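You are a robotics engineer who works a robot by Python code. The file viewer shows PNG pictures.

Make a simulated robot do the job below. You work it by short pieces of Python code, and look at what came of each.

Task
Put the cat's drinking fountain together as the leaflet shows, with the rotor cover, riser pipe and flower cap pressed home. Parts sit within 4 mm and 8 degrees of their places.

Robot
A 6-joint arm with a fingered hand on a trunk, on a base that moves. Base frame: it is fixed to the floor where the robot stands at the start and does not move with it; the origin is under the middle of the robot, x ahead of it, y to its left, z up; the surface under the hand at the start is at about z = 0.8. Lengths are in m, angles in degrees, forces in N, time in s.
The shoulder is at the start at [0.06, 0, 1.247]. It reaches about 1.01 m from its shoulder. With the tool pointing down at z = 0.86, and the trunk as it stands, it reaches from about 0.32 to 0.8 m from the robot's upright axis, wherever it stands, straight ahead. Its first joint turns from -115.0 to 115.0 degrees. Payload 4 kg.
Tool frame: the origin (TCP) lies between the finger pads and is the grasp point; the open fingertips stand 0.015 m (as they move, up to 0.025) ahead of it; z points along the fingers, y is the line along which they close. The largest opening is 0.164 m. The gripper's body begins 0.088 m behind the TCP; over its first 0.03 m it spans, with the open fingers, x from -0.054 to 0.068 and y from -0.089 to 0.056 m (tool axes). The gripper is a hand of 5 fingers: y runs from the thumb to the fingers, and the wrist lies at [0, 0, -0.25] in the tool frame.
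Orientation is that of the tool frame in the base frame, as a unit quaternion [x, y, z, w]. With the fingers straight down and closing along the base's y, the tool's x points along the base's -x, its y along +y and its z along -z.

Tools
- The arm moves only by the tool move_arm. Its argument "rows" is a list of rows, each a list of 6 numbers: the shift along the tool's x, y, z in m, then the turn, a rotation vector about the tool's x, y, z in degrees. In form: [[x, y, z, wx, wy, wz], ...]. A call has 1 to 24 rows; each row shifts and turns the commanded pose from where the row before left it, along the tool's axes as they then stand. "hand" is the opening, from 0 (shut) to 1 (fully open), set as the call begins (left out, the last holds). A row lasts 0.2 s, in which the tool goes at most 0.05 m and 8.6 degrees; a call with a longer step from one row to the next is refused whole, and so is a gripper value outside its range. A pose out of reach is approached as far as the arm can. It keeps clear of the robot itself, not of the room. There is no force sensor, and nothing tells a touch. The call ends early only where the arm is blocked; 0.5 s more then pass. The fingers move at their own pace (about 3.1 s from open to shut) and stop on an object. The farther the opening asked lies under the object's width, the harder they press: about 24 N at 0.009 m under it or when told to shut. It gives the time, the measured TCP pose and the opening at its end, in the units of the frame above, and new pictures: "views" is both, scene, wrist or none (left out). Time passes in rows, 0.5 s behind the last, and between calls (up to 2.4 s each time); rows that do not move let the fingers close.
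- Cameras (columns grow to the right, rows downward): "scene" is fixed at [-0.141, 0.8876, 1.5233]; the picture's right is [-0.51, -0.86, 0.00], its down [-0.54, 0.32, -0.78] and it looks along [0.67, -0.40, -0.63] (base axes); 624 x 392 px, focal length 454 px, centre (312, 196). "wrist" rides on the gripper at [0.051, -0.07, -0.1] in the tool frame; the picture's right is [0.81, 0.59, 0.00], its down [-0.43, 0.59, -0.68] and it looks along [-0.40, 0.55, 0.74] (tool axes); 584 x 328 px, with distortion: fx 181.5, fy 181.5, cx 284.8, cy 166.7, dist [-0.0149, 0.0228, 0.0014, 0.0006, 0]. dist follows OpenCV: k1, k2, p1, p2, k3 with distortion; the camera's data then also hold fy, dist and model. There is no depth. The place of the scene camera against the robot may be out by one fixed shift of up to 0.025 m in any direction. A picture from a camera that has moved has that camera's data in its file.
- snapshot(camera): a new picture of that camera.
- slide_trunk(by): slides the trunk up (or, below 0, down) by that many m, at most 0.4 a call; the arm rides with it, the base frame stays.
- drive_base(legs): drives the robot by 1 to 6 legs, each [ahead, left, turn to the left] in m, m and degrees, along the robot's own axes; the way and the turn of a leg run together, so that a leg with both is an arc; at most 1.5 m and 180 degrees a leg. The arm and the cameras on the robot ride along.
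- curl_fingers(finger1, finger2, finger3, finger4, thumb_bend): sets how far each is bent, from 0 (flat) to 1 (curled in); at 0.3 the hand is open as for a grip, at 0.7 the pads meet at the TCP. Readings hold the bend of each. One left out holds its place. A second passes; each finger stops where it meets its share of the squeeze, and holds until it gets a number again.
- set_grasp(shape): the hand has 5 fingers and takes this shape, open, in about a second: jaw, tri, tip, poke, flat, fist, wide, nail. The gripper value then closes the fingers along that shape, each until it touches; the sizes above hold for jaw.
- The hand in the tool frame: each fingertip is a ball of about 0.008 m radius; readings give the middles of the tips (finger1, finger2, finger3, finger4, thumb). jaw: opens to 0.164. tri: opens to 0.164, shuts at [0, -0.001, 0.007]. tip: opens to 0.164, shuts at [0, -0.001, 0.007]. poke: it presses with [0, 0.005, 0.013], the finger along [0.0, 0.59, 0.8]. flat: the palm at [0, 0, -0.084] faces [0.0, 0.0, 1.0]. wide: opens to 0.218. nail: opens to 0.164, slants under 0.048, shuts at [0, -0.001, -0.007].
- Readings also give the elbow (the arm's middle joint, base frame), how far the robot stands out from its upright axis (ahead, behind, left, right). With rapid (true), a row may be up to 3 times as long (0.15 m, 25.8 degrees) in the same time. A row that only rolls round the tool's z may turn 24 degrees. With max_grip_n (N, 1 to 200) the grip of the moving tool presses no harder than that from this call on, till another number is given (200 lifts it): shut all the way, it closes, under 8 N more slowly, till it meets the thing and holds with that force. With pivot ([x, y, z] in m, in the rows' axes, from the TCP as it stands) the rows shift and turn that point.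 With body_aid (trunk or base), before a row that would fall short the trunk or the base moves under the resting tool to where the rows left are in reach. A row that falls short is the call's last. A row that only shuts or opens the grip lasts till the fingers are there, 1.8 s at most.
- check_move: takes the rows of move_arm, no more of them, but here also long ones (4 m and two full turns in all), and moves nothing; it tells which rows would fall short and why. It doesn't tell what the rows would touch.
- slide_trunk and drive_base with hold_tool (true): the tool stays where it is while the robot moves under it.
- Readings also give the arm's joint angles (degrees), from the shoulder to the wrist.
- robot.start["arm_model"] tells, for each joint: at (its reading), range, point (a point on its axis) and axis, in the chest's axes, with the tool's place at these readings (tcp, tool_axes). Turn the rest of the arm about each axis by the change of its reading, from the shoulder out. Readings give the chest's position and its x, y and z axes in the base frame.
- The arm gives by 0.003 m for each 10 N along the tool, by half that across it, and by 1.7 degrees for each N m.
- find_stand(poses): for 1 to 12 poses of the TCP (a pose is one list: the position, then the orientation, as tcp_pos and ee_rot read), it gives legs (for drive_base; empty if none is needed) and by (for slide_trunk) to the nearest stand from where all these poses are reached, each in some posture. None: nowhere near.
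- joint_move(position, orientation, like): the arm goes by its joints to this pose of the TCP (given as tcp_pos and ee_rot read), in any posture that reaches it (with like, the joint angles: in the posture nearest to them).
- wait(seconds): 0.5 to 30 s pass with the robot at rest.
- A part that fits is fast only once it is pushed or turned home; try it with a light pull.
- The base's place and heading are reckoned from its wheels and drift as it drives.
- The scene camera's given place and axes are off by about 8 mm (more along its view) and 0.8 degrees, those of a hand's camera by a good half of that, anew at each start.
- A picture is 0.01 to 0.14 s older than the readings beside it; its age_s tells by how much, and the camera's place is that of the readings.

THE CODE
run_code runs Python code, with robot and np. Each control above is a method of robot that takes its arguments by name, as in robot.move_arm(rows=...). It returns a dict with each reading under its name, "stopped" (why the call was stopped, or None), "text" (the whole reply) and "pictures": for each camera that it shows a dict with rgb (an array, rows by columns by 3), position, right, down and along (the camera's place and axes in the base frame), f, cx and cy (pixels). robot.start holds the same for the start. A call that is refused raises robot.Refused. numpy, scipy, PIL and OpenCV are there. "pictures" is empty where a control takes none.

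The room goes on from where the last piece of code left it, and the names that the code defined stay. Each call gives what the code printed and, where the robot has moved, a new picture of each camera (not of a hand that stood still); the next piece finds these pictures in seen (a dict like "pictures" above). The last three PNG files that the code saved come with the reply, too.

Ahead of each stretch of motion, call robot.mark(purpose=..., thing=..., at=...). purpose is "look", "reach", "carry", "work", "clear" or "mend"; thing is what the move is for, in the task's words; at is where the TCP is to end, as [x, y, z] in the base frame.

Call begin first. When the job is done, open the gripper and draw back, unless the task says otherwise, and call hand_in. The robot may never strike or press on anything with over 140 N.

Request:
begin()

```text
The code runs in /workdir/runs/start0.
time: 0.0
tcp_pos: [0.5166, 0.1294, 1.115]
ee_rot: [0.0, 1.0, -0.001, 0.0]
width: 0.1643
shape: jaw
bend: [0.3, 0.3, 0.3, 0.3, 0.3]
fingertips: [[0.0854, -0.0279, 0.0072], [0.0526, 0.0729, 0.0072], [-0.0534, 0.073, 0.0073], [-0.085, -0.0282, 0.007], [0.0002, -0.0902, 0.0067]]
joint angles: [-15.8, 14.5, 0.0, 112.6, 0.0, 52.9, -74.2]
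elbow: [0.1815, 0.0342, 1.5804]
trunk travel left (down, up): [-0.775, 0.215]
robot x, y, heading: [-0.0023, -0.002, 0.0]
stands out: [0.612, 0.308, 0.308, 0.308]
chest position: [0.0015, 0.0019, 1.2474]
chest axes: [[1.0, 0.0, -0.0012], [0.0, 1.0, -0.0013], [0.0012, 0.0013, 1.0]]
at 0 s; pictures: scene, wrist
```

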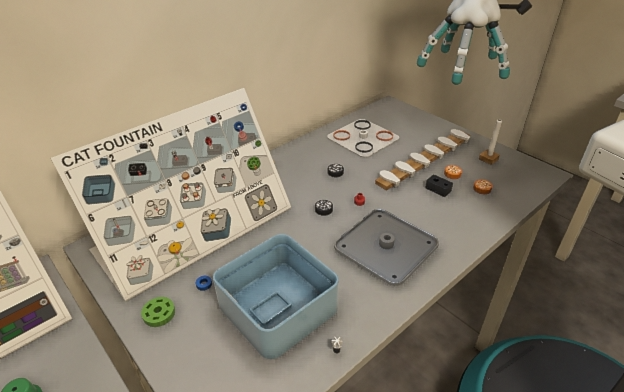

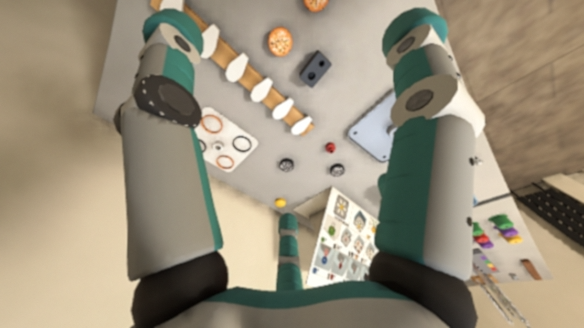

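```python
import os, json
from PIL import Image
print(os.getcwd(), os.listdir('.'))
st=robot.start
print({k:v for k,v in st.items() if k!='pictures'})
for k,p in st['pictures'].items():
    print(k,{a:b for a,b in p.items() if a!='rgb'})
def save(img,name,box=None,s=4):
    im=Image.fromarray(np.asarray(img).astype(np.uint8))
    if box: im=im.crop(box)
    im=im.resize((int(im.width*s),int(im.height*s)),Image.LANCZOS)
    im.save(name)
sc=st['pictures']['scene']['rgb']
save(sc,'a.png',(45,80,300,305),6)
save(sc,'b.png',(300,100,520,300),6)
save(sc,'c.png',(130,220,360,370),6)
```

```text
/workdir/runs/start0 ['now.json', '.link', '.new', '.mark', '.shown', 'printed.txt', 'pics']
{'stopped': None, 'text': 'time: 0.0\ntcp_pos: [0.5166, 0.1294, 1.115]\nee_rot: [0.0, 1.0, -0.001, 0.0]\nwidth: 0.1643\nshape: jaw\nbend: [0.3, 0.3, 0.3, 0.3, 0.3]\nfingertips: [[0.0854, -0.0279, 0.0072], [0.0526, 0.0729, 0.0072], [-0.0534, 0.073, 0.0073], [-0.085, -0.0282, 0.007], [0.0002, -0.0902, 0.0067]]\njoint angles: [-15.8, 14.5, 0.0, 112.6, 0.0, 52.9, -74.2]\nelbow: [0.1815, 0.0342, 1.5804]\ntrunk travel left (down, up): [-0.775, 0.215]\nrobot x, y, heading: [-0.0023, -0.002, 0.0]\nstands out: [0.612, 0.308, 0.308, 0.308]\nchest position: [0.0015, 0.0019, 1.2474]\nchest axes: [[1.0, 0.0, -0.0012], [0.0, 1.0, -0.0013], [0.0012, 0.0013, 1.0]]', 'time': 0.0, 'tcp_pos': [0.5166, 0.1294, 1.115], 'ee_rot': [0.0, 1.0, -0.001, 0.0], 'width': 0.1643, 'shape': 'jaw', 'bend': [0.3, 0.3, 0.3, 0.3, 0.3], 'fingertips': [[0.0854, -0.0279, 0.0072], [0.0526, 0.0729, 0.0072], [-0.0534, 0.073, 0.0073], [-0.085, -0.0282, 0.007], [0.0002, -0.0902, 0.0067]], 'joint angles': [-15.8, 14.5, 0.0, 112.6, 0.0, 52.9, -74.2], 'elbow': [0.1815, 0.0342, 1.5804], 'trunk travel left (down, up)': [-0.775, 0.215], 'robot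 x, y, heading': [-0.0023, -0.002, 0.0], 'stands out': [0.612, 0.308, 0.308, 0.308], 'chest position': [0.0015, 0.0019, 1.2474], 'chest axes': [[1.0, 0.0, -0.0012], [0.0, 1.0, -0.0013], [0.0012, 0.0013, 1.0]], 'arm_model': {'at': [-15.78, 14.49, 0.0, 112.59, 0.01, 52.91, -74.22], 'range': [[-112.0, 112.0], [-18.0, 155.0], [0.0, 0.0], [2.0, 147.0], [-164.0, 164.0], [-81.0, 81.0], [-172.0, 172.0]], 'point': [[0.0587, -0.0015, -0.0996], [0.0586, -0.0016, 0.0004], [0.0839, 0.0055, 0.1029], [0.1794, 0.0322, 0.3324], [0.3014, 0.0668, 0.2856], [0.5126, 0.1266, 0.1202], [0.5127, 0.1267, 0.0502]], 'axis': [[0.0012, 0.0013, -1.0], [-0.272, 0.9623, 0.0009], [0.0, 0.0, 0.0], [-0.272, 0.9623, 0.0009], [0.7684, 0.2178, -0.6017], [-0.2719, 0.9623, 0.0011], [0.0012, 0.0014, -1.0]], 'slides': [False, False, False, False, False, False, False], 'tcp': [0.5129, 0.127, -0.1298], 'tool_axes': [[-1.0, -0.0001, -0.0012], [-0.0001, 1.0, 0.0014], [0.0012, 0.0014, -1.0]]}}
scene {'position': array([-0.141 ,  0.8876,  1.5233]), 'right': array([-0.509 , -0.8607,  0.    ]), 'down': array([-0.5422,  0.3207, -0.7766]), 'along': array([ 0.6685, -0.3953, -0.63  ]), 'f': 453.8, 'cx': 312.0, 'cy': 196.0, 'age_s': 0.04}
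wrist {'position': array([0.464 , 0.0612, 1.2157]), 'right': array([-0.81  ,  0.5865,  0.0014]), 'down': array([0.4331, 0.5965, 0.6758]), 'along': array([ 0.3955,  0.5478, -0.7372]), 'f': 181.5, 'cx': 284.8, 'cy': 166.7, 'fy': 181.5, 'dist': array([-0.0149,  0.0228,  0.0014,  0.0006,  0.    ]), 'model': 'radial', 'age_s': 0.041}
at 0 s; pictures: a.png, b.png, c.png
```

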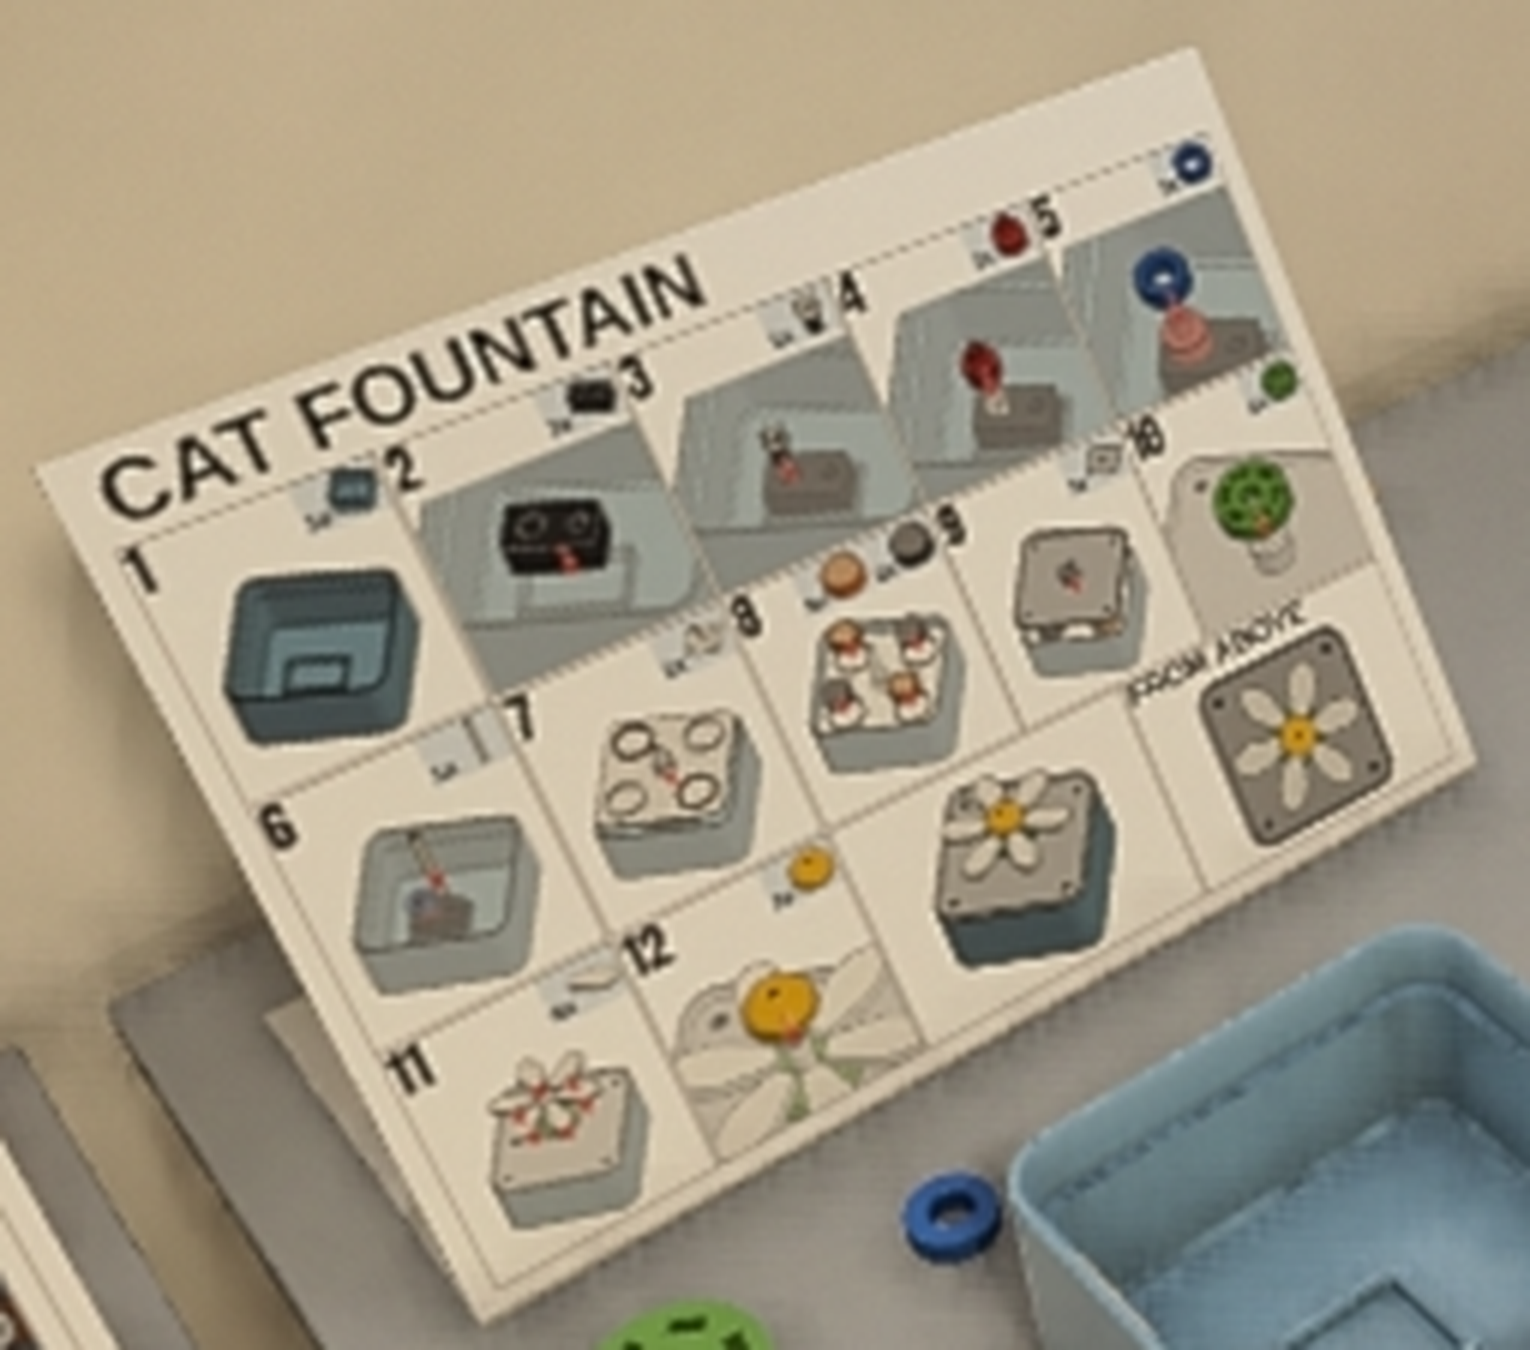

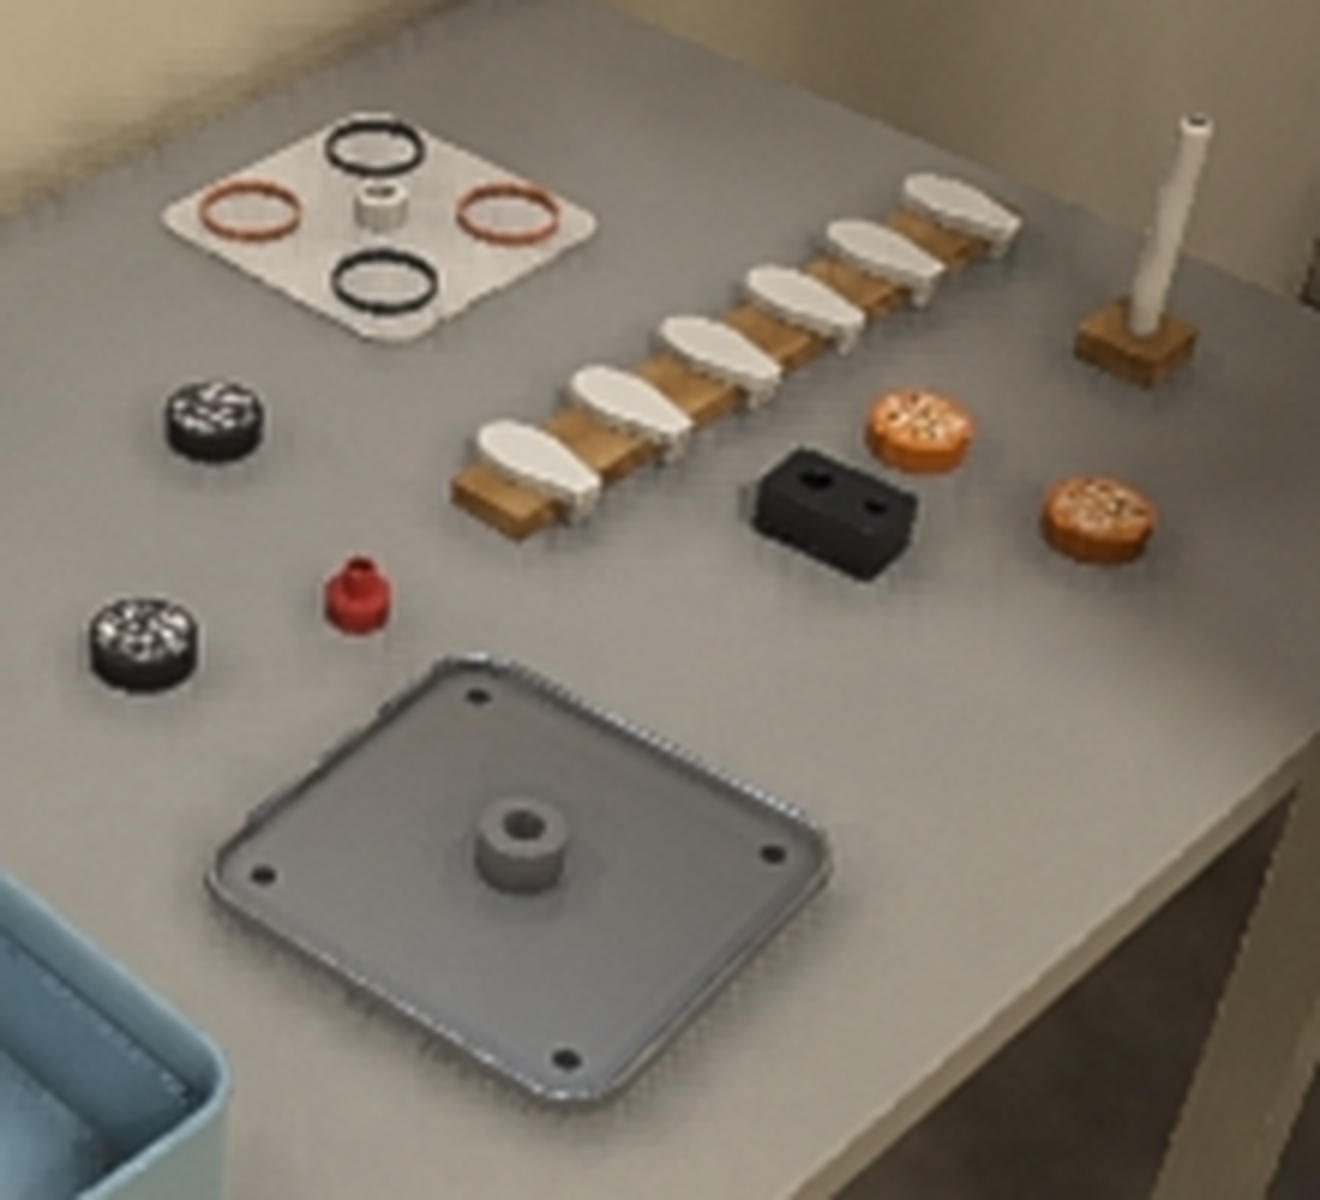

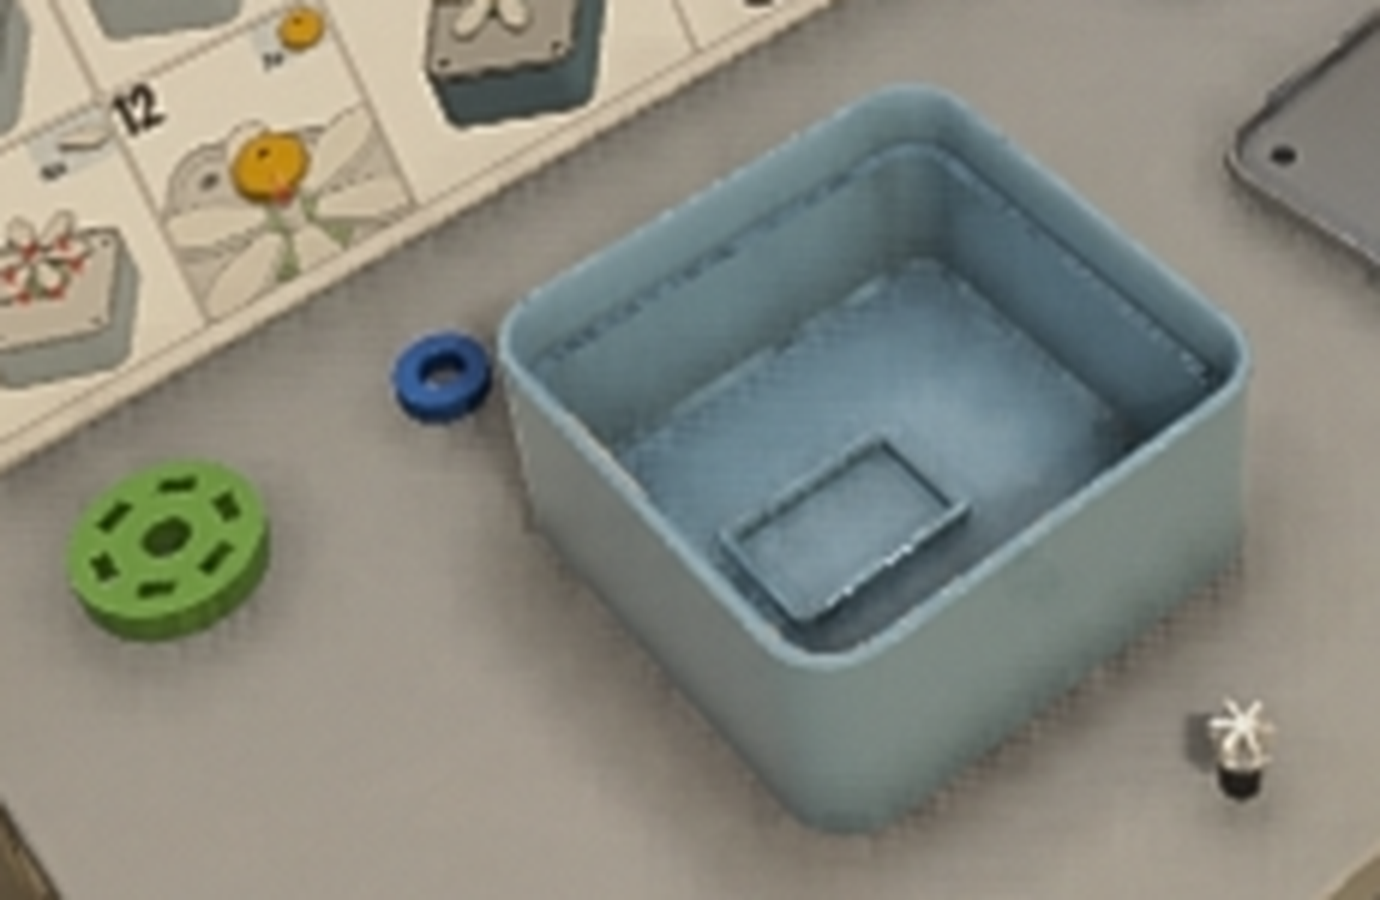

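```python
import cv2, time
from scipy.spatial.transform import Rotation as Rot
wr=st['pictures']['wrist']['rgb']
save(wr,'a.png',(130,0,500,300),4.5)
# average a few scene snapshots
ims=[sc.astype(float)]
for i in range(6):
    r=robot.snapshot(camera='scene'); ims.append(r['pictures']['scene']['rgb'].astype(float))
print([np.abs(ims[0]-x).mean() for x in ims], r.get('time'))
scA=np.mean(ims,0)
# rectify the leaflet
src=np.float32([[51,157.5],[244.5,87.5],[291,207],[126,301]])
dst=np.float32([[0,0],[1800,0],[1800,1270],[0,1270]])
H=cv2.getPerspectiveTransform(src,dst)
out=cv2.warpPerspective(scA.astype(np.uint8),H,(1800,1270),flags=cv2.INTER_LANCZOS4)
Image.fromarray(out).save('b.png')
print(os.listdir('pics'))
```

```text
[np.float64(0.0), np.float64(0.7986465419501134), np.float64(0.7983944379033665), np.float64(0.7984503096110239), np.float64(0.7991820927088784), np.float64(0.8015518707482994), np.float64(0.8004208093493808)] None
['001_scene.png', '000_scene.png', '006_scene.png', '002_scene.png', '007_scene.png', '000_wrist.json', '000_scene.json', '001_wrist.json', '005_scene.png', '001_wrist.png', '005_scene.json', '003_scene.json', '003_scene.png', '000_wrist.png', '006_scene.json', '007_scene.json', '004_scene.json', '002_scene.json', '004_scene.png', '001_scene.json']
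at 0 s; pictures: a.png, b.png
```

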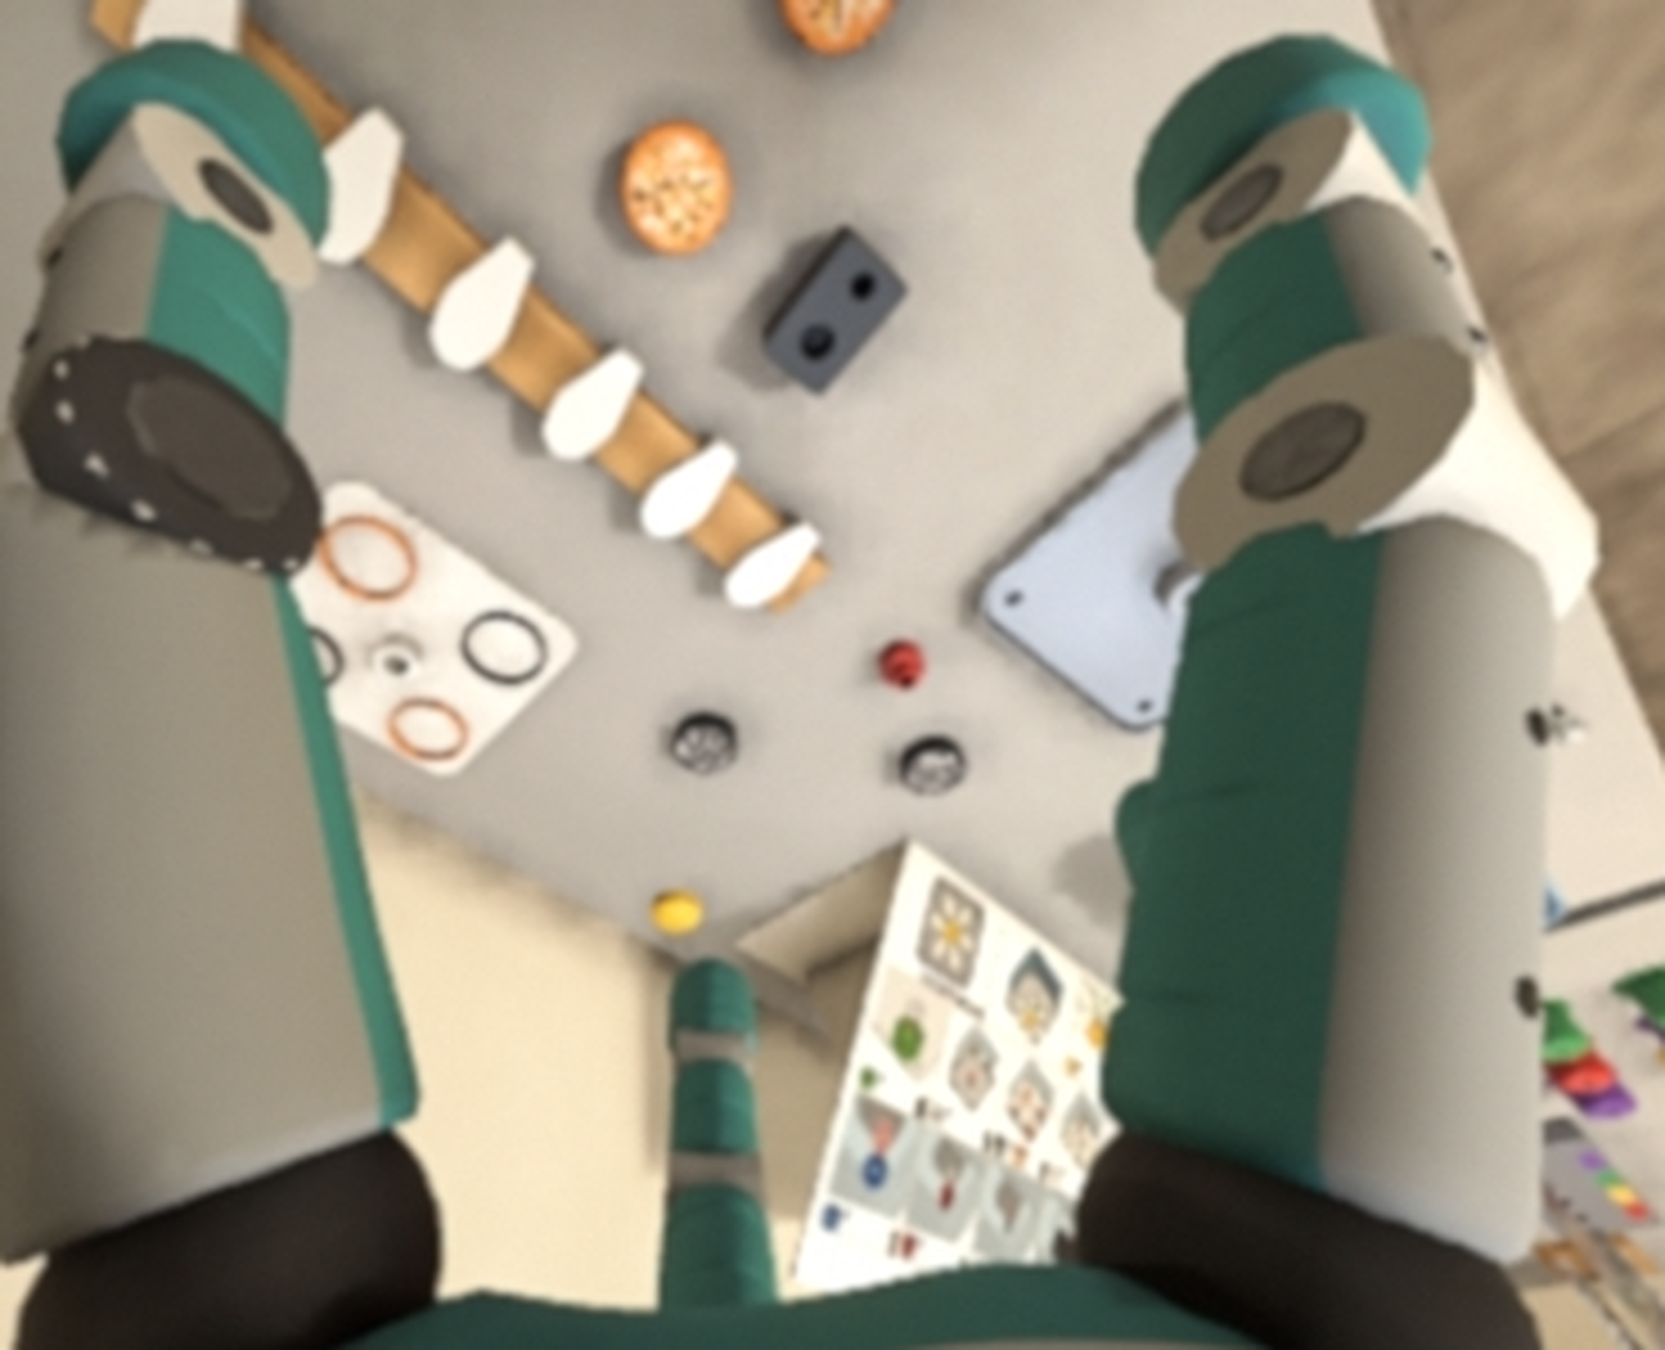

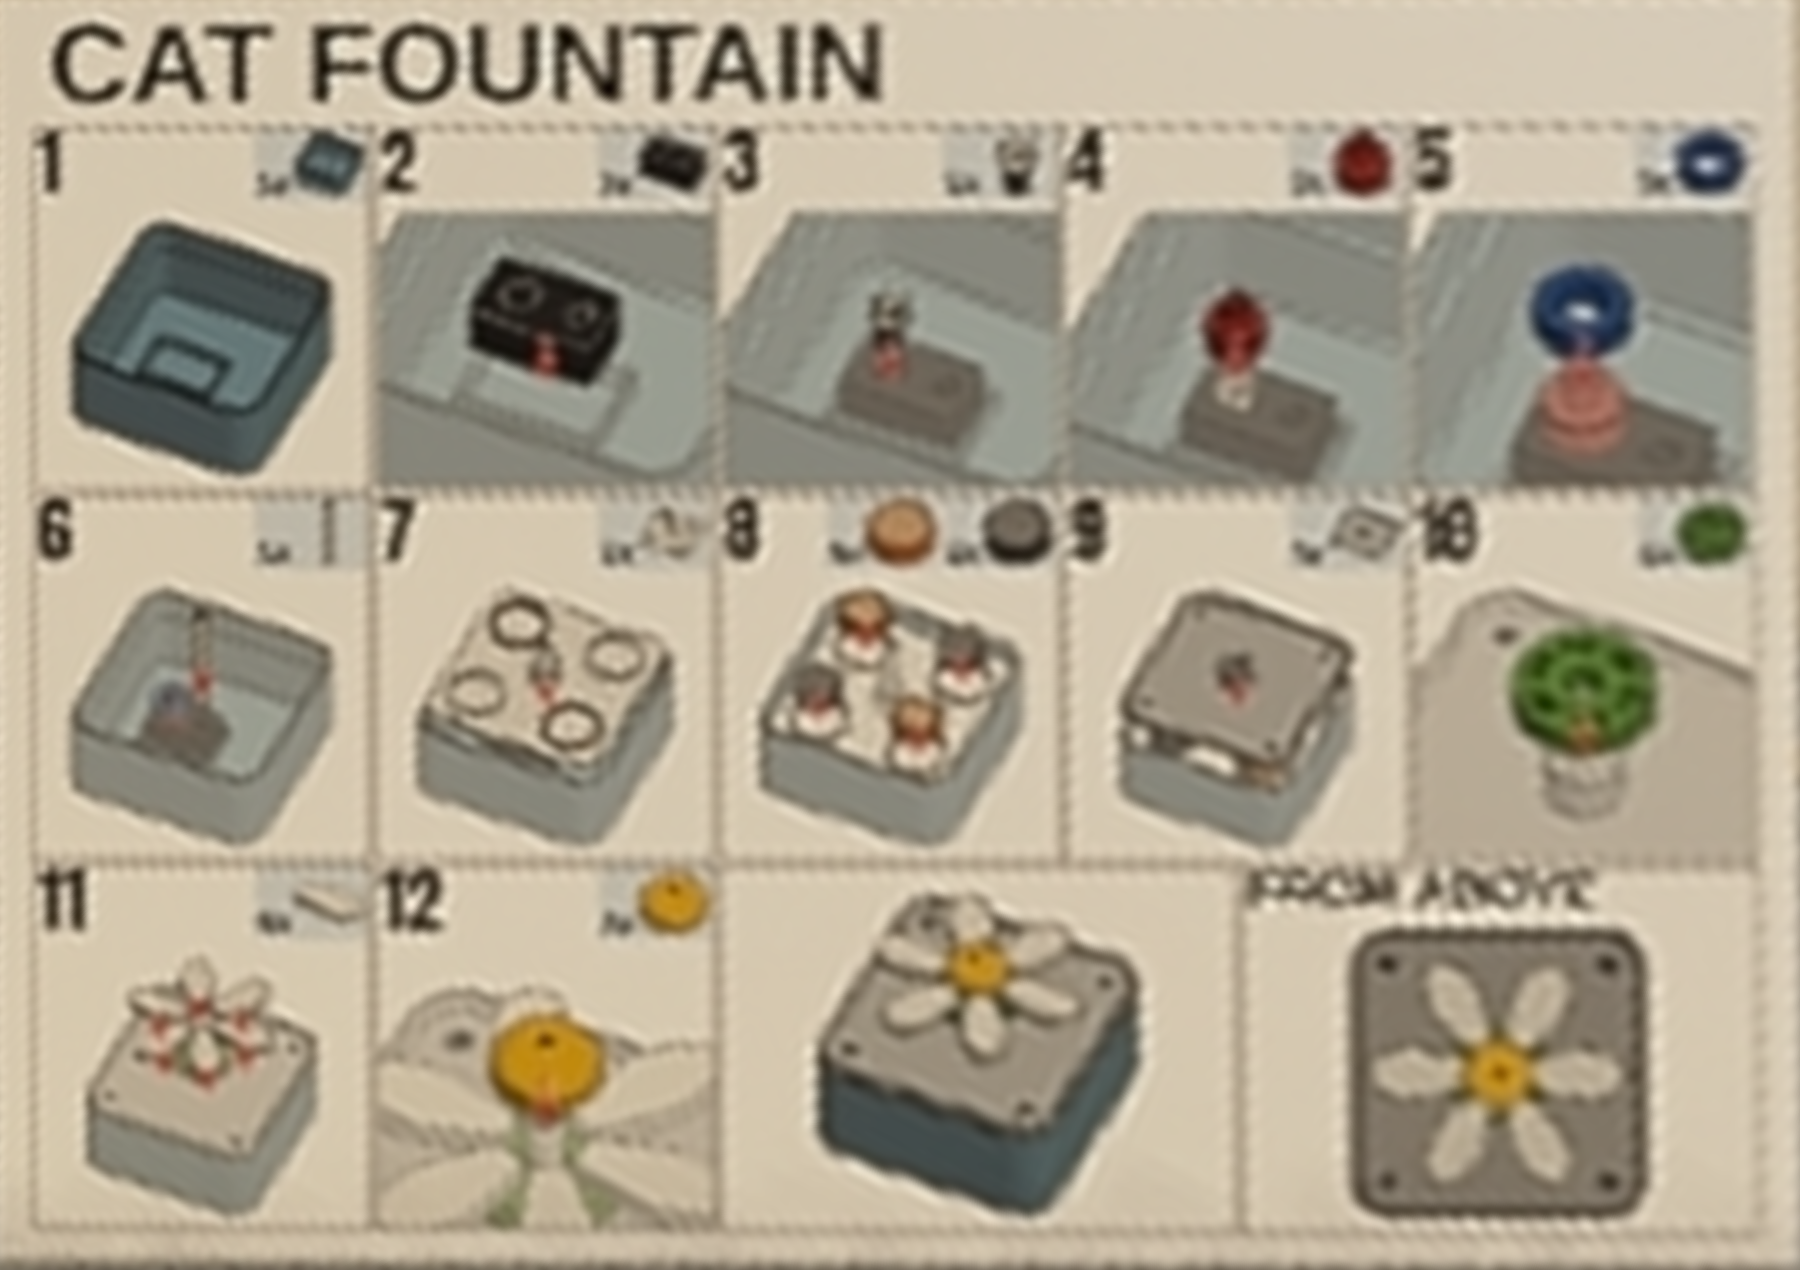

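```python
np.set_printoptions(precision=4,suppress=True,linewidth=160)
class Cam:
    def __init__(s,p,pos=None,R=None):
        s.rgb=p['rgb']; s.pos=np.array(p['position'],float) if pos is None else pos
        if R is None:
            R=np.stack([p['right'],p['down'],p['along']],1); u,_,vt=np.linalg.svd(R); R=u@vt
        s.R=R; s.K=np.array([[p['f'],0,p['cx']],[0,p.get('fy',p['f']),p['cy']],[0,0,1.]])
        s.dist=np.array(p.get('dist',np.zeros(5)),float)
    def proj(s,P):
        P=np.asarray(P,float); one=P.ndim==1; P=P.reshape(-1,3)
        q=(P-s.pos)@s.R; x=q[:,0]/q[:,2]; y=q[:,1]/q[:,2]; r2=x*x+y*y
        k1,k2,p1,p2,k3=s.dist; f=1+k1*r2+k2*r2*r2+k3*r2**3
        xd=x*f+2*p1*x*y+p2*(r2+2*x*x); yd=y*f+p1*(r2+2*y*y)+2*p2*x*y
        uv=np.stack([s.K[0,0]*xd+s.K[0,2],s.K[1,1]*yd+s.K[1,2]],1)
        return uv[0] if one else uv
    def ray(s,uv):
        uv=np.asarray(uv,float); one=uv.ndim==1
        n=cv2.undistortPointsIter(uv.reshape(-1,1,2),s.K,s.dist,None,None,(cv2.TERM_CRITERIA_COUNT|cv2.TERM_CRITERIA_EPS,60,1e-10)).reshape(-1,2)
        d=np.c_[n,np.ones(len(n))]@s.R.T; d/=np.linalg.norm(d,axis=1,keepdims=True)
        return d[0] if one else d
    def onz(s,uv,z):
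        d=s.ray(uv); t=(z-s.pos[2])/d[...,2]
        return s.pos+d*np.asarray(t)[...,None]
def tri(obs):
    A=np.zeros((3,3)); b=np.zeros(3)
    for c,uv in obs:
        d=c.ray(uv); M=np.eye(3)-np.outer(d,d); A+=M; b+=M@c.pos
    P=np.linalg.solve(A,b)
    return P,[np.round(c.proj(P)-uv,1) for c,uv in obs]
S0=Cam(st['pictures']['scene']); W0=Cam(st['pictures']['wrist'])
def cb(x,y): return np.array([300+x/6,100+y/6])
def cc(x,y): return np.array([130+x/6,220+y/6])
def cw(x,y): return np.array([130+x/4.5,y/4.5])
pairs={'pumpbig':(cb(815,480),cw(817,342)),'pumpsm':(cb(877,506),cw(863,287)),'or1':(cb(920,416),cw(678,190)),
'blk1':(cb(214,406),cw(703,750)),'blk2':(cb(144,630),cw(932,772)),'red':(cb(360,568),cw(905,680)),
'lidh1':(cb(478,696),cw(1014,598)),'lidh2':(cb(263,876),cw(1144,706)),'trayhub':(cb(381,192),cw(396,664)),
'trayB':(cb(385,280),cw(504,649)),'trayO1':(cb(508,212),cw(368,558)),'trayO2':(cb(250,209),cw(428,730)),'rotor':(cc(1241,728),cw(1570,724))}
for k,(a,b) in pairs.items():
    P,e=tri([(S0,a),(W0,b)]); print(k,P,e,S0.onz(a,0.81),W0.onz(b,0.81))
print('basin rim',[S0.onz(cc(*p),0.9) for p in [(505,350),(915,88),(1245,350),(825,665)]])
print('cap',W0.onz(cw(677,912),0.81),'blue',S0.onz(cc(442,370),0.81),'green',S0.onz(cc(168,538),0.815),'pipe',S0.onz(cb(1143,330),0.82))
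```

```text
pumpbig [0.4788 0.1718 0.8493] [array([-2.3, -1.1]), array([ 1.4, -3.3])] [0.5085 0.1283 0.81  ] [0.486  0.1876 0.81  ]
pumpsm [0.4528 0.164  0.85  ] [array([-2.8, -1.1]), array([ 1.8, -4.2])] [0.481  0.1182 0.81  ] [0.458  0.1798 0.81  ]
or1 [0.4949 0.0961 0.8434] [array([-2.2, -0.8]), array([ 1.2, -3.9])] [0.5204 0.0548 0.81  ] [0.503  0.1028 0.81  ]
blk1 [0.6613 0.3434 0.8363] [array([-0.7, -0.8]), array([ 0.4, -0.9])] [0.688  0.3231 0.81  ] [0.6781 0.3652 0.81  ]
blk2 [0.5528 0.4475 0.8334] [array([-1.1, -1.2]), array([ 0.6, -1.2])] [0.5711 0.4326 0.81  ] [0.5619 0.4749 0.81  ]
red [0.5312 0.3603 0.8439] [array([-1.3, -1.2]), array([ 0.7, -1.5])] [0.5593 0.3338 0.81  ] [0.5413 0.391  0.81  ]
lidh1 [0.4595 0.3557 0.8286] [array([-1.8, -1.3]), array([ 1.1, -1.9])] [0.4697 0.3404 0.81  ] [0.4636 0.3737 0.81  ]
lidh2 [0.4234 0.4789 0.8258] [array([-1.9, -1.5]), array([ 1. , -1.7])] [0.4302 0.4686 0.81  ] [0.426  0.5004 0.81  ]
trayhub [0.7599 0.1836 0.8434] [array([-0.4, -0.6]), array([ 0.3, -0.7])] [0.8008 0.1499 0.81  ] [0.7891 0.1957 0.81  ]
trayB [0.7102 0.2165 0.832 ] [array([-0.6, -0.7]), array([ 0.4, -0.9])] [0.7336 0.1958 0.81  ] [0.7273 0.2268 0.81  ]
trayO1 [0.7254 0.1327 0.8342] [array([-0.4, -0.5]), array([ 0.3, -0.7])] [0.753  0.1067 0.81  ] [0.7444 0.1381 0.81  ]
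trayO2 [0.7955 0.2342 0.8302] [array([-0.2, -0.3]), array([ 0.2, -0.4])] [0.8208 0.2157 0.81  ] [0.8144 0.2439 0.81  ]
rotor [0.2264 0.6254 0.8402] [array([-2.3, -1.4]), array([ 1.5, -1.4])] [0.2381 0.6118 0.81  ] [0.2106 0.675  0.81  ]
basin rim [array([0.4087, 0.7651, 0.9   ]), array([0.4458, 0.6082, 0.9   ]), array([0.2968, 0.5759, 0.9   ]), array([0.2626, 0.7315, 0.9   ])]
cap [0.8007 0.4996 0.81  ] blue [0.4906 0.7688 0.81  ] green [0.465  0.8679 0.815 ] pipe [ 0.5088 -0.0708  0.82  ]
at 0 s; pictures: none, as the robot has not moved
```

```python
from PIL import ImageDraw
def Tof(r):
    T=np.eye(4); T[:3,:3]=Rot.from_quat(r['ee_rot']).as_matrix(); T[:3,3]=r['tcp_pos']; return T
def xf(T,P): return np.asarray(P,float)@T[:3,:3].T+T[:3,3]
def view(img,name,box=None,s=4,pts=(),lines=(),grid=0,gamma=1.0):
    a=np.asarray(img).astype(float)
    if gamma!=1: a=255*(a/255)**gamma
    im=Image.fromarray(np.clip(a,0,255).astype(np.uint8))
    if box is None: box=(0,0,im.width,im.height)
    box=tuple(int(round(b)) for b in box)
    im=im.crop(box); im=im.resize((int(im.width*s),int(im.height*s)),Image.BICUBIC)
    d=ImageDraw.Draw(im)
    f=lambda p:((p[0]+0.5-box[0])*s,(p[1]+0.5-box[1])*s)
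    if grid:
        for x in range(-(-box[0]//grid)*grid,box[2],grid):
            X=f((x,0))[0]; d.line([(X,0),(X,8)],fill=(255,255,0)); d.text((X+2,8),str(x),fill=(255,255,0))
            for y in range(-(-box[1]//grid)*grid,box[3],grid):
                Y=f((0,y))[1]; d.line([(X-2,Y),(X+2,Y)],fill=(255,255,0)); d.line([(X,Y-2),(X,Y+2)],fill=(255,255,0))
        for y in range(-(-box[1]//grid)*grid,box[3],grid):
            Y=f((0,y))[1]; d.line([(0,Y),(8,Y)],fill=(255,255,0)); d.text((10,Y-5),str(y),fill=(255,255,0))
    for p in pts:
        x,y=f(p); d.line([(x-5,y),(x+5,y)],fill=(255,0,0)); d.line([(x,y-5),(x,y+5)],fill=(255,0,0))
    cols=[(255,0,0),(0,255,0),(0,200,255),(255,0,255),(255,255,0)]
    for i,l in enumerate(lines):
        d.line([f(p) for p in l],fill=cols[i%5] if len(lines)<=5 else cols[0],width=1)
    if name: im.save(name)
    return im
T0=Tof(st); tips=xf(T0,st['fingertips'])
view(scA,'a.png',(400,0,624,110),6,pts=S0.proj(tips),grid=10)
view(scA,'b.png',(320,90,624,392),3.5,gamma=0.7,grid=20)
print(S0.proj(tips))
for p in [(572,177),(520,222),(335,392),(386,97),(64,246),(126,301),(291,207)]: print(p,S0.onz(p,0.8))
print(W0.onz(cw(1375,0),0.8),W0.onz(cw(1660,745),0.8))
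```

```text
[[495.135   82.0819]
 [448.5154  87.0356]
 [414.5878  68.8725]
 [438.9039  54.8864]
 [485.2765  61.8123]]
(572, 177) [ 0.3427 -0.2042  0.8   ]
(520, 222) [0.2923 0.0603 0.8   ]
(335, 392) [0.165  0.6625 0.8   ]
(386, 97) [ 0.9643 -0.0635  0.8   ]
(64, 246) [0.7556 0.9992 0.8   ]
(126, 301) [0.5305 0.9159 0.8   ]
(291, 207) [0.6159 0.5    0.8   ]
[0.2631 0.212  0.8   ] [0.1598 0.7454 0.8   ]
at 0 s; pictures: a.png, b.png
```

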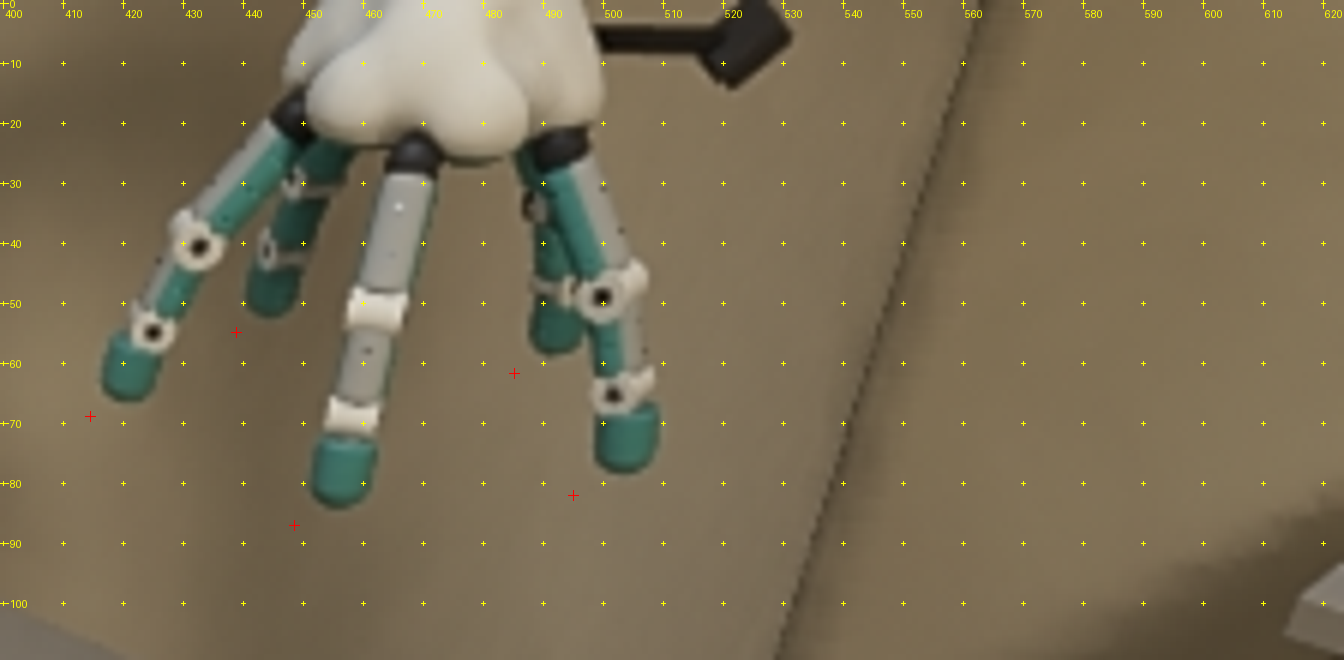

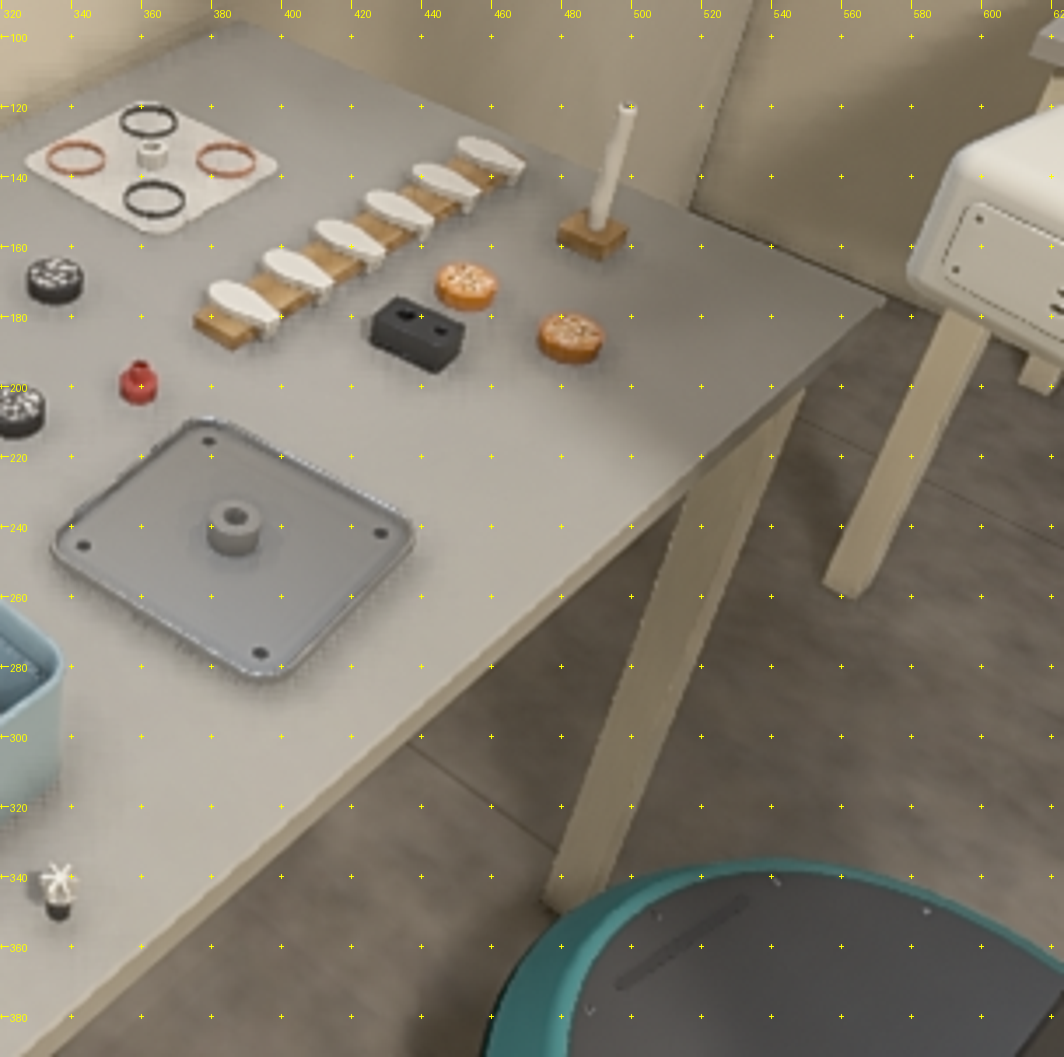

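```python
from scipy.optimize import least_squares
import copy
def adj(c,d):
    n=copy.copy(c); n.pos=c.pos+d[:3]; n.R=Rot.from_rotvec(d[3:6]).as_matrix()@c.R; return n
tipuv=np.array([[503.7,73.2],[456.2,79.2],[420.8,61.8],[444.8,48.2],[492.2,54.2]])
pr={k:(a-0.5,b-0.5) for k,(a,b) in pairs.items()}
ks=list(pr); P0=np.array([tri([(S0,pr[k][0]),(W0,pr[k][1])])[0] for k in ks])
def res(x):
    S=adj(S0,x[:6]); W=adj(W0,x[6:12]); P=x[12:].reshape(-1,3)
    r=[(S.proj(tips)-tipuv).ravel()/0.7,(S.proj(P)-[pr[k][0] for k in ks]).ravel()/0.4,(W.proj(P)-[pr[k][1] for k in ks]).ravel()/0.4,x[:3]/0.015,x[3:6]/0.009,x[6:9]/0.003,x[9:12]/0.005]
    z=dict(zip(ks,P[:,2]))
    r.append(np.array([z['blk1']-z['blk2'],z['lidh1']-z['lidh2'],z['trayB']-z['trayO1'],z['trayB']-z['trayO2'],z['pumpbig']-z['pumpsm'],z['trayB']-z['lidh1']-0.004])/0.001)
    return np.concatenate(r)
o=least_squares(res,np.r_[np.zeros(12),P0.ravel()]); print(o.cost,o.x[:12])
S1=adj(S0,o.x[:6]); W1=adj(W0,o.x[6:12])
for k,p in zip(ks,o.x[12:].reshape(-1,3)): print(k,p)
zt=o.x[12:].reshape(-1,3)[ks.index('lidh1'),2]-0.003; print('zt',zt)
rough={'cap':W1.onz(cw(677,912),zt+0.012),'blue':S1.onz(cc(442,370),zt+0.01),'green':S1.onz(cc(168,538),zt+0.015),'pipe':S1.onz(cb(1143,330),zt+0.02),'lid':S1.onz(cb(523,825),zt+0.025),'or2':S1.onz(cb(1100,505),zt+0.012)}
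print(rough)
print('rim',[S1.onz(cc(*p),zt+0.09) for p in [(505,350),(915,88),(1245,350),(825,665)]])
for p in [(572,177),(520,222),(335,392),(386,97),(64,246),(126,301),(291,207)]: print(p,S1.onz(p,zt))
q=[0,1,0,0]
print(robot.find_stand(poses=[[*rough['cap'],*q],[*rough['green'],*q],[*rough['pipe'],*q],[*rough['lid'],*q],[0.22,0.63,0.82,*q],[0.77,0.18,0.82,*q],[0.35,0.67,1.05,*q]]))
```

```text
12.644629723169817 [ 0.0019  0.0093 -0.0236  0.0044 -0.0146 -0.0018  0.0006  0.0013 -0.0026 -0.0031 -0.004  -0.0006]
pumpbig [0.4871 0.1791 0.8302]
pumpsm [0.4605 0.1714 0.8305]
or1 [0.5043 0.1003 0.8223]
blk1 [0.6738 0.3529 0.8195]
blk2 [0.5608 0.459  0.8191]
red [0.5394 0.3712 0.8279]
lidh1 [0.4665 0.3667 0.8112]
lidh2 [0.429  0.491  0.8113]
trayhub [0.7784 0.1885 0.824 ]
trayB [0.7258 0.2228 0.8138]
trayO1 [0.7436 0.1358 0.8135]
trayO2 [0.813  0.2403 0.8133]
rotor [0.2296 0.6381 0.8288]
zt 0.8081674423276752
{'cap': array([0.7925, 0.4857, 0.8202]), 'blue': array([0.4817, 0.7839, 0.8182]), 'green': array([0.4569, 0.8798, 0.8232]), 'pipe': array([ 0.4943, -0.0234,  0.8282]), 'lid': array([0.3822, 0.4114, 0.8332]), 'or2': array([0.4196, 0.0814, 0.8202])}
rim [array([0.4065, 0.7788, 0.8982]), array([0.4423, 0.6256, 0.8982]), array([0.2952, 0.5955, 0.8982]), array([0.2622, 0.7468, 0.8982])]
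(572, 177) [ 0.333  -0.1481  0.8082]
(520, 222) [0.2855 0.1052 0.8082]
(335, 392) [0.1647 0.6831 0.8082]
(386, 97) [ 0.944  -0.0267  0.8082]
(64, 246) [0.745  1.0071 0.8082]
(126, 301) [0.5221 0.9262 0.8082]
(291, 207) [0.6035 0.5231 0.8082]
{'stopped': None, 'text': 'legs: [[0.225, 0.3, 0.0], [0.0, 0.0, 15.0]]\nby: 0.1', 'legs': [[0.225, 0.3, 0.0], [0.0, 0.0, 15.0]], 'by': 0.1, 'pictures': {}}
at 0 s; pictures: scene, wrist
```

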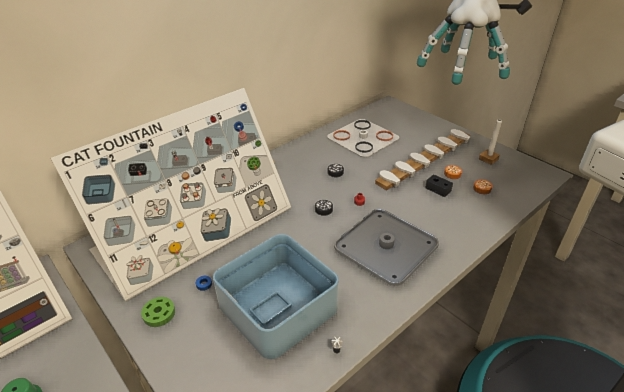

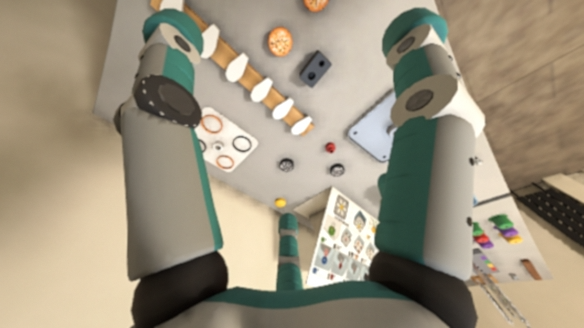

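```python
def Rz(a): return Rot.from_euler('z',a,degrees=True).as_matrix()
RD=np.array([[-1,0,0],[0,1,0],[0,0,-1.]])
def pose(p,yaw=0,R=None):
    T=np.eye(4); T[:3,:3]=Rz(yaw)@RD if R is None else R; T[:3,3]=p; return T
def row(A,B):
    D=np.linalg.inv(A)@B
    return [*D[:3,3],*Rot.from_matrix(D[:3,:3]).as_rotvec(degrees=True)]
CMD=T0.copy()
def chk(Ts):
    rows=[];A=CMD
    for B in Ts: rows.append([float(v) for v in row(A,B)]); A=B
    return robot.check_move(rows=rows)['text']
for x in [0.72,0.75,0.78,0.80,0.82,0.36,0.33,0.30]:
    print(x,chk([pose([x,0,0.82])]))
for x,z in [(0.75,0.95),(0.78,0.95),(0.33,1.0),(0.36,1.0),(0.4,1.1),(0.5,1.15)]:
    print(x,z,chk([pose([x,0,z])]))
```

```text
0.72 every row is in reach
fingertips at the last pose, as now bent (base frame): [[0.633, -0.028, 0.814], [0.665, 0.073, 0.814], [0.771, 0.073, 0.814], [0.803, -0.028, 0.814], [0.718, -0.09, 0.814]]
0.75 every row is in reach
fingertips at the last pose, as now bent (base frame): [[0.663, -0.028, 0.814], [0.695, 0.073, 0.814], [0.801, 0.073, 0.814], [0.833, -0.028, 0.814], [0.748, -0.09, 0.814]]
0.78 every row is in reach
fingertips at the last pose, as now bent (base frame): [[0.693, -0.028, 0.814], [0.725, 0.073, 0.814], [0.831, 0.073, 0.814], [0.863, -0.028, 0.814], [0.778, -0.09, 0.814]]
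0.8 every row is in reach
fingertips at the last pose, as now bent (base frame): [[0.713, -0.028, 0.814], [0.745, 0.073, 0.814], [0.851, 0.073, 0.814], [0.883, -0.028, 0.814], [0.798, -0.09, 0.814]]
0.82 would fall short: row 1 (row 1: the arm is stretched; short by 0.022 m and 0.0 degrees; the last pose is in reach with the trunk moved by -0.1 m; with body_aid the robot looks for a place from which the rows are in reach)
fingertips at the last pose, as now bent (base frame): [[0.733, -0.028, 0.814], [0.765, 0.073, 0.814], [0.871, 0.073, 0.814], [0.903, -0.028, 0.814], [0.818, -0.09, 0.814]]
0.36 every row is in reach
fingertips at the last pose, as now bent (base frame): [[0.273, -0.028, 0.814], [0.305, 0.073, 0.814], [0.411, 0.073, 0.814], [0.443, -0.028, 0.814], [0.358, -0.09, 0.814]]
0.33 every row is in reach
fingertips at the last pose, as now bent (base frame): [[0.243, -0.028, 0.814], [0.275, 0.073, 0.814], [0.381, 0.073, 0.814], [0.413, -0.028, 0.814], [0.328, -0.09, 0.814]]
0.3 every row is in reach
fingertips at the last pose, as now bent (base frame): [[0.213, -0.028, 0.814], [0.245, 0.073, 0.814], [0.351, 0.073, 0.814], [0.383, -0.028, 0.814], [0.298, -0.09, 0.814]]
0.75 0.95 every row is in reach
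fingertips at the last pose, as now bent (base frame): [[0.663, -0.028, 0.944], [0.695, 0.073, 0.944], [0.801, 0.073, 0.944], [0.833, -0.028, 0.944], [0.748, -0.09, 0.944]]
0.78 0.95 every row is in reach
fingertips at the last pose, as now bent (base frame): [[0.693, -0.028, 0.944], [0.725, 0.073, 0.944], [0.831, 0.073, 0.944], [0.863, -0.028, 0.944], [0.778, -0.09, 0.944]]
0.33 1.0 would fall short: row 1 (row 1: joint 3 at its end (1 is at the shoulder); short by 0.038 m and 0.0 degrees; the last pose is in reach with the trunk moved by 0.15 m; with body_aid the robot looks for a place from which the rows are in reach)
fingertips at the last pose, as now bent (base frame): [[0.243, -0.028, 0.994], [0.275, 0.073, 0.994], [0.381, 0.073, 0.994], [0.413, -0.028, 0.994], [0.328, -0.09, 0.994]]
0.36 1.0 every row is in reach
fingertips at the last pose, as now bent (base frame): [[0.273, -0.028, 0.994], [0.305, 0.073, 0.994], [0.411, 0.073, 0.994], [0.443, -0.028, 0.994], [0.358, -0.09, 0.994]]
0.4 1.1 every row is in reach
fingertips at the last pose, as now bent (base frame): [[0.313, -0.029, 1.094], [0.345, 0.072, 1.094], [0.451, 0.072, 1.094], [0.483, -0.029, 1.094], [0.398, -0.091, 1.094]]
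0.5 1.15 every row is in reach
fingertips at the last pose, as now bent (base frame): [[0.413, -0.029, 1.144], [0.445, 0.072, 1.144], [0.551, 0.072, 1.144], [0.583, -0.029, 1.144], [0.498, -0.091, 1.144]]
at 0 s; pictures: scene, wrist
```

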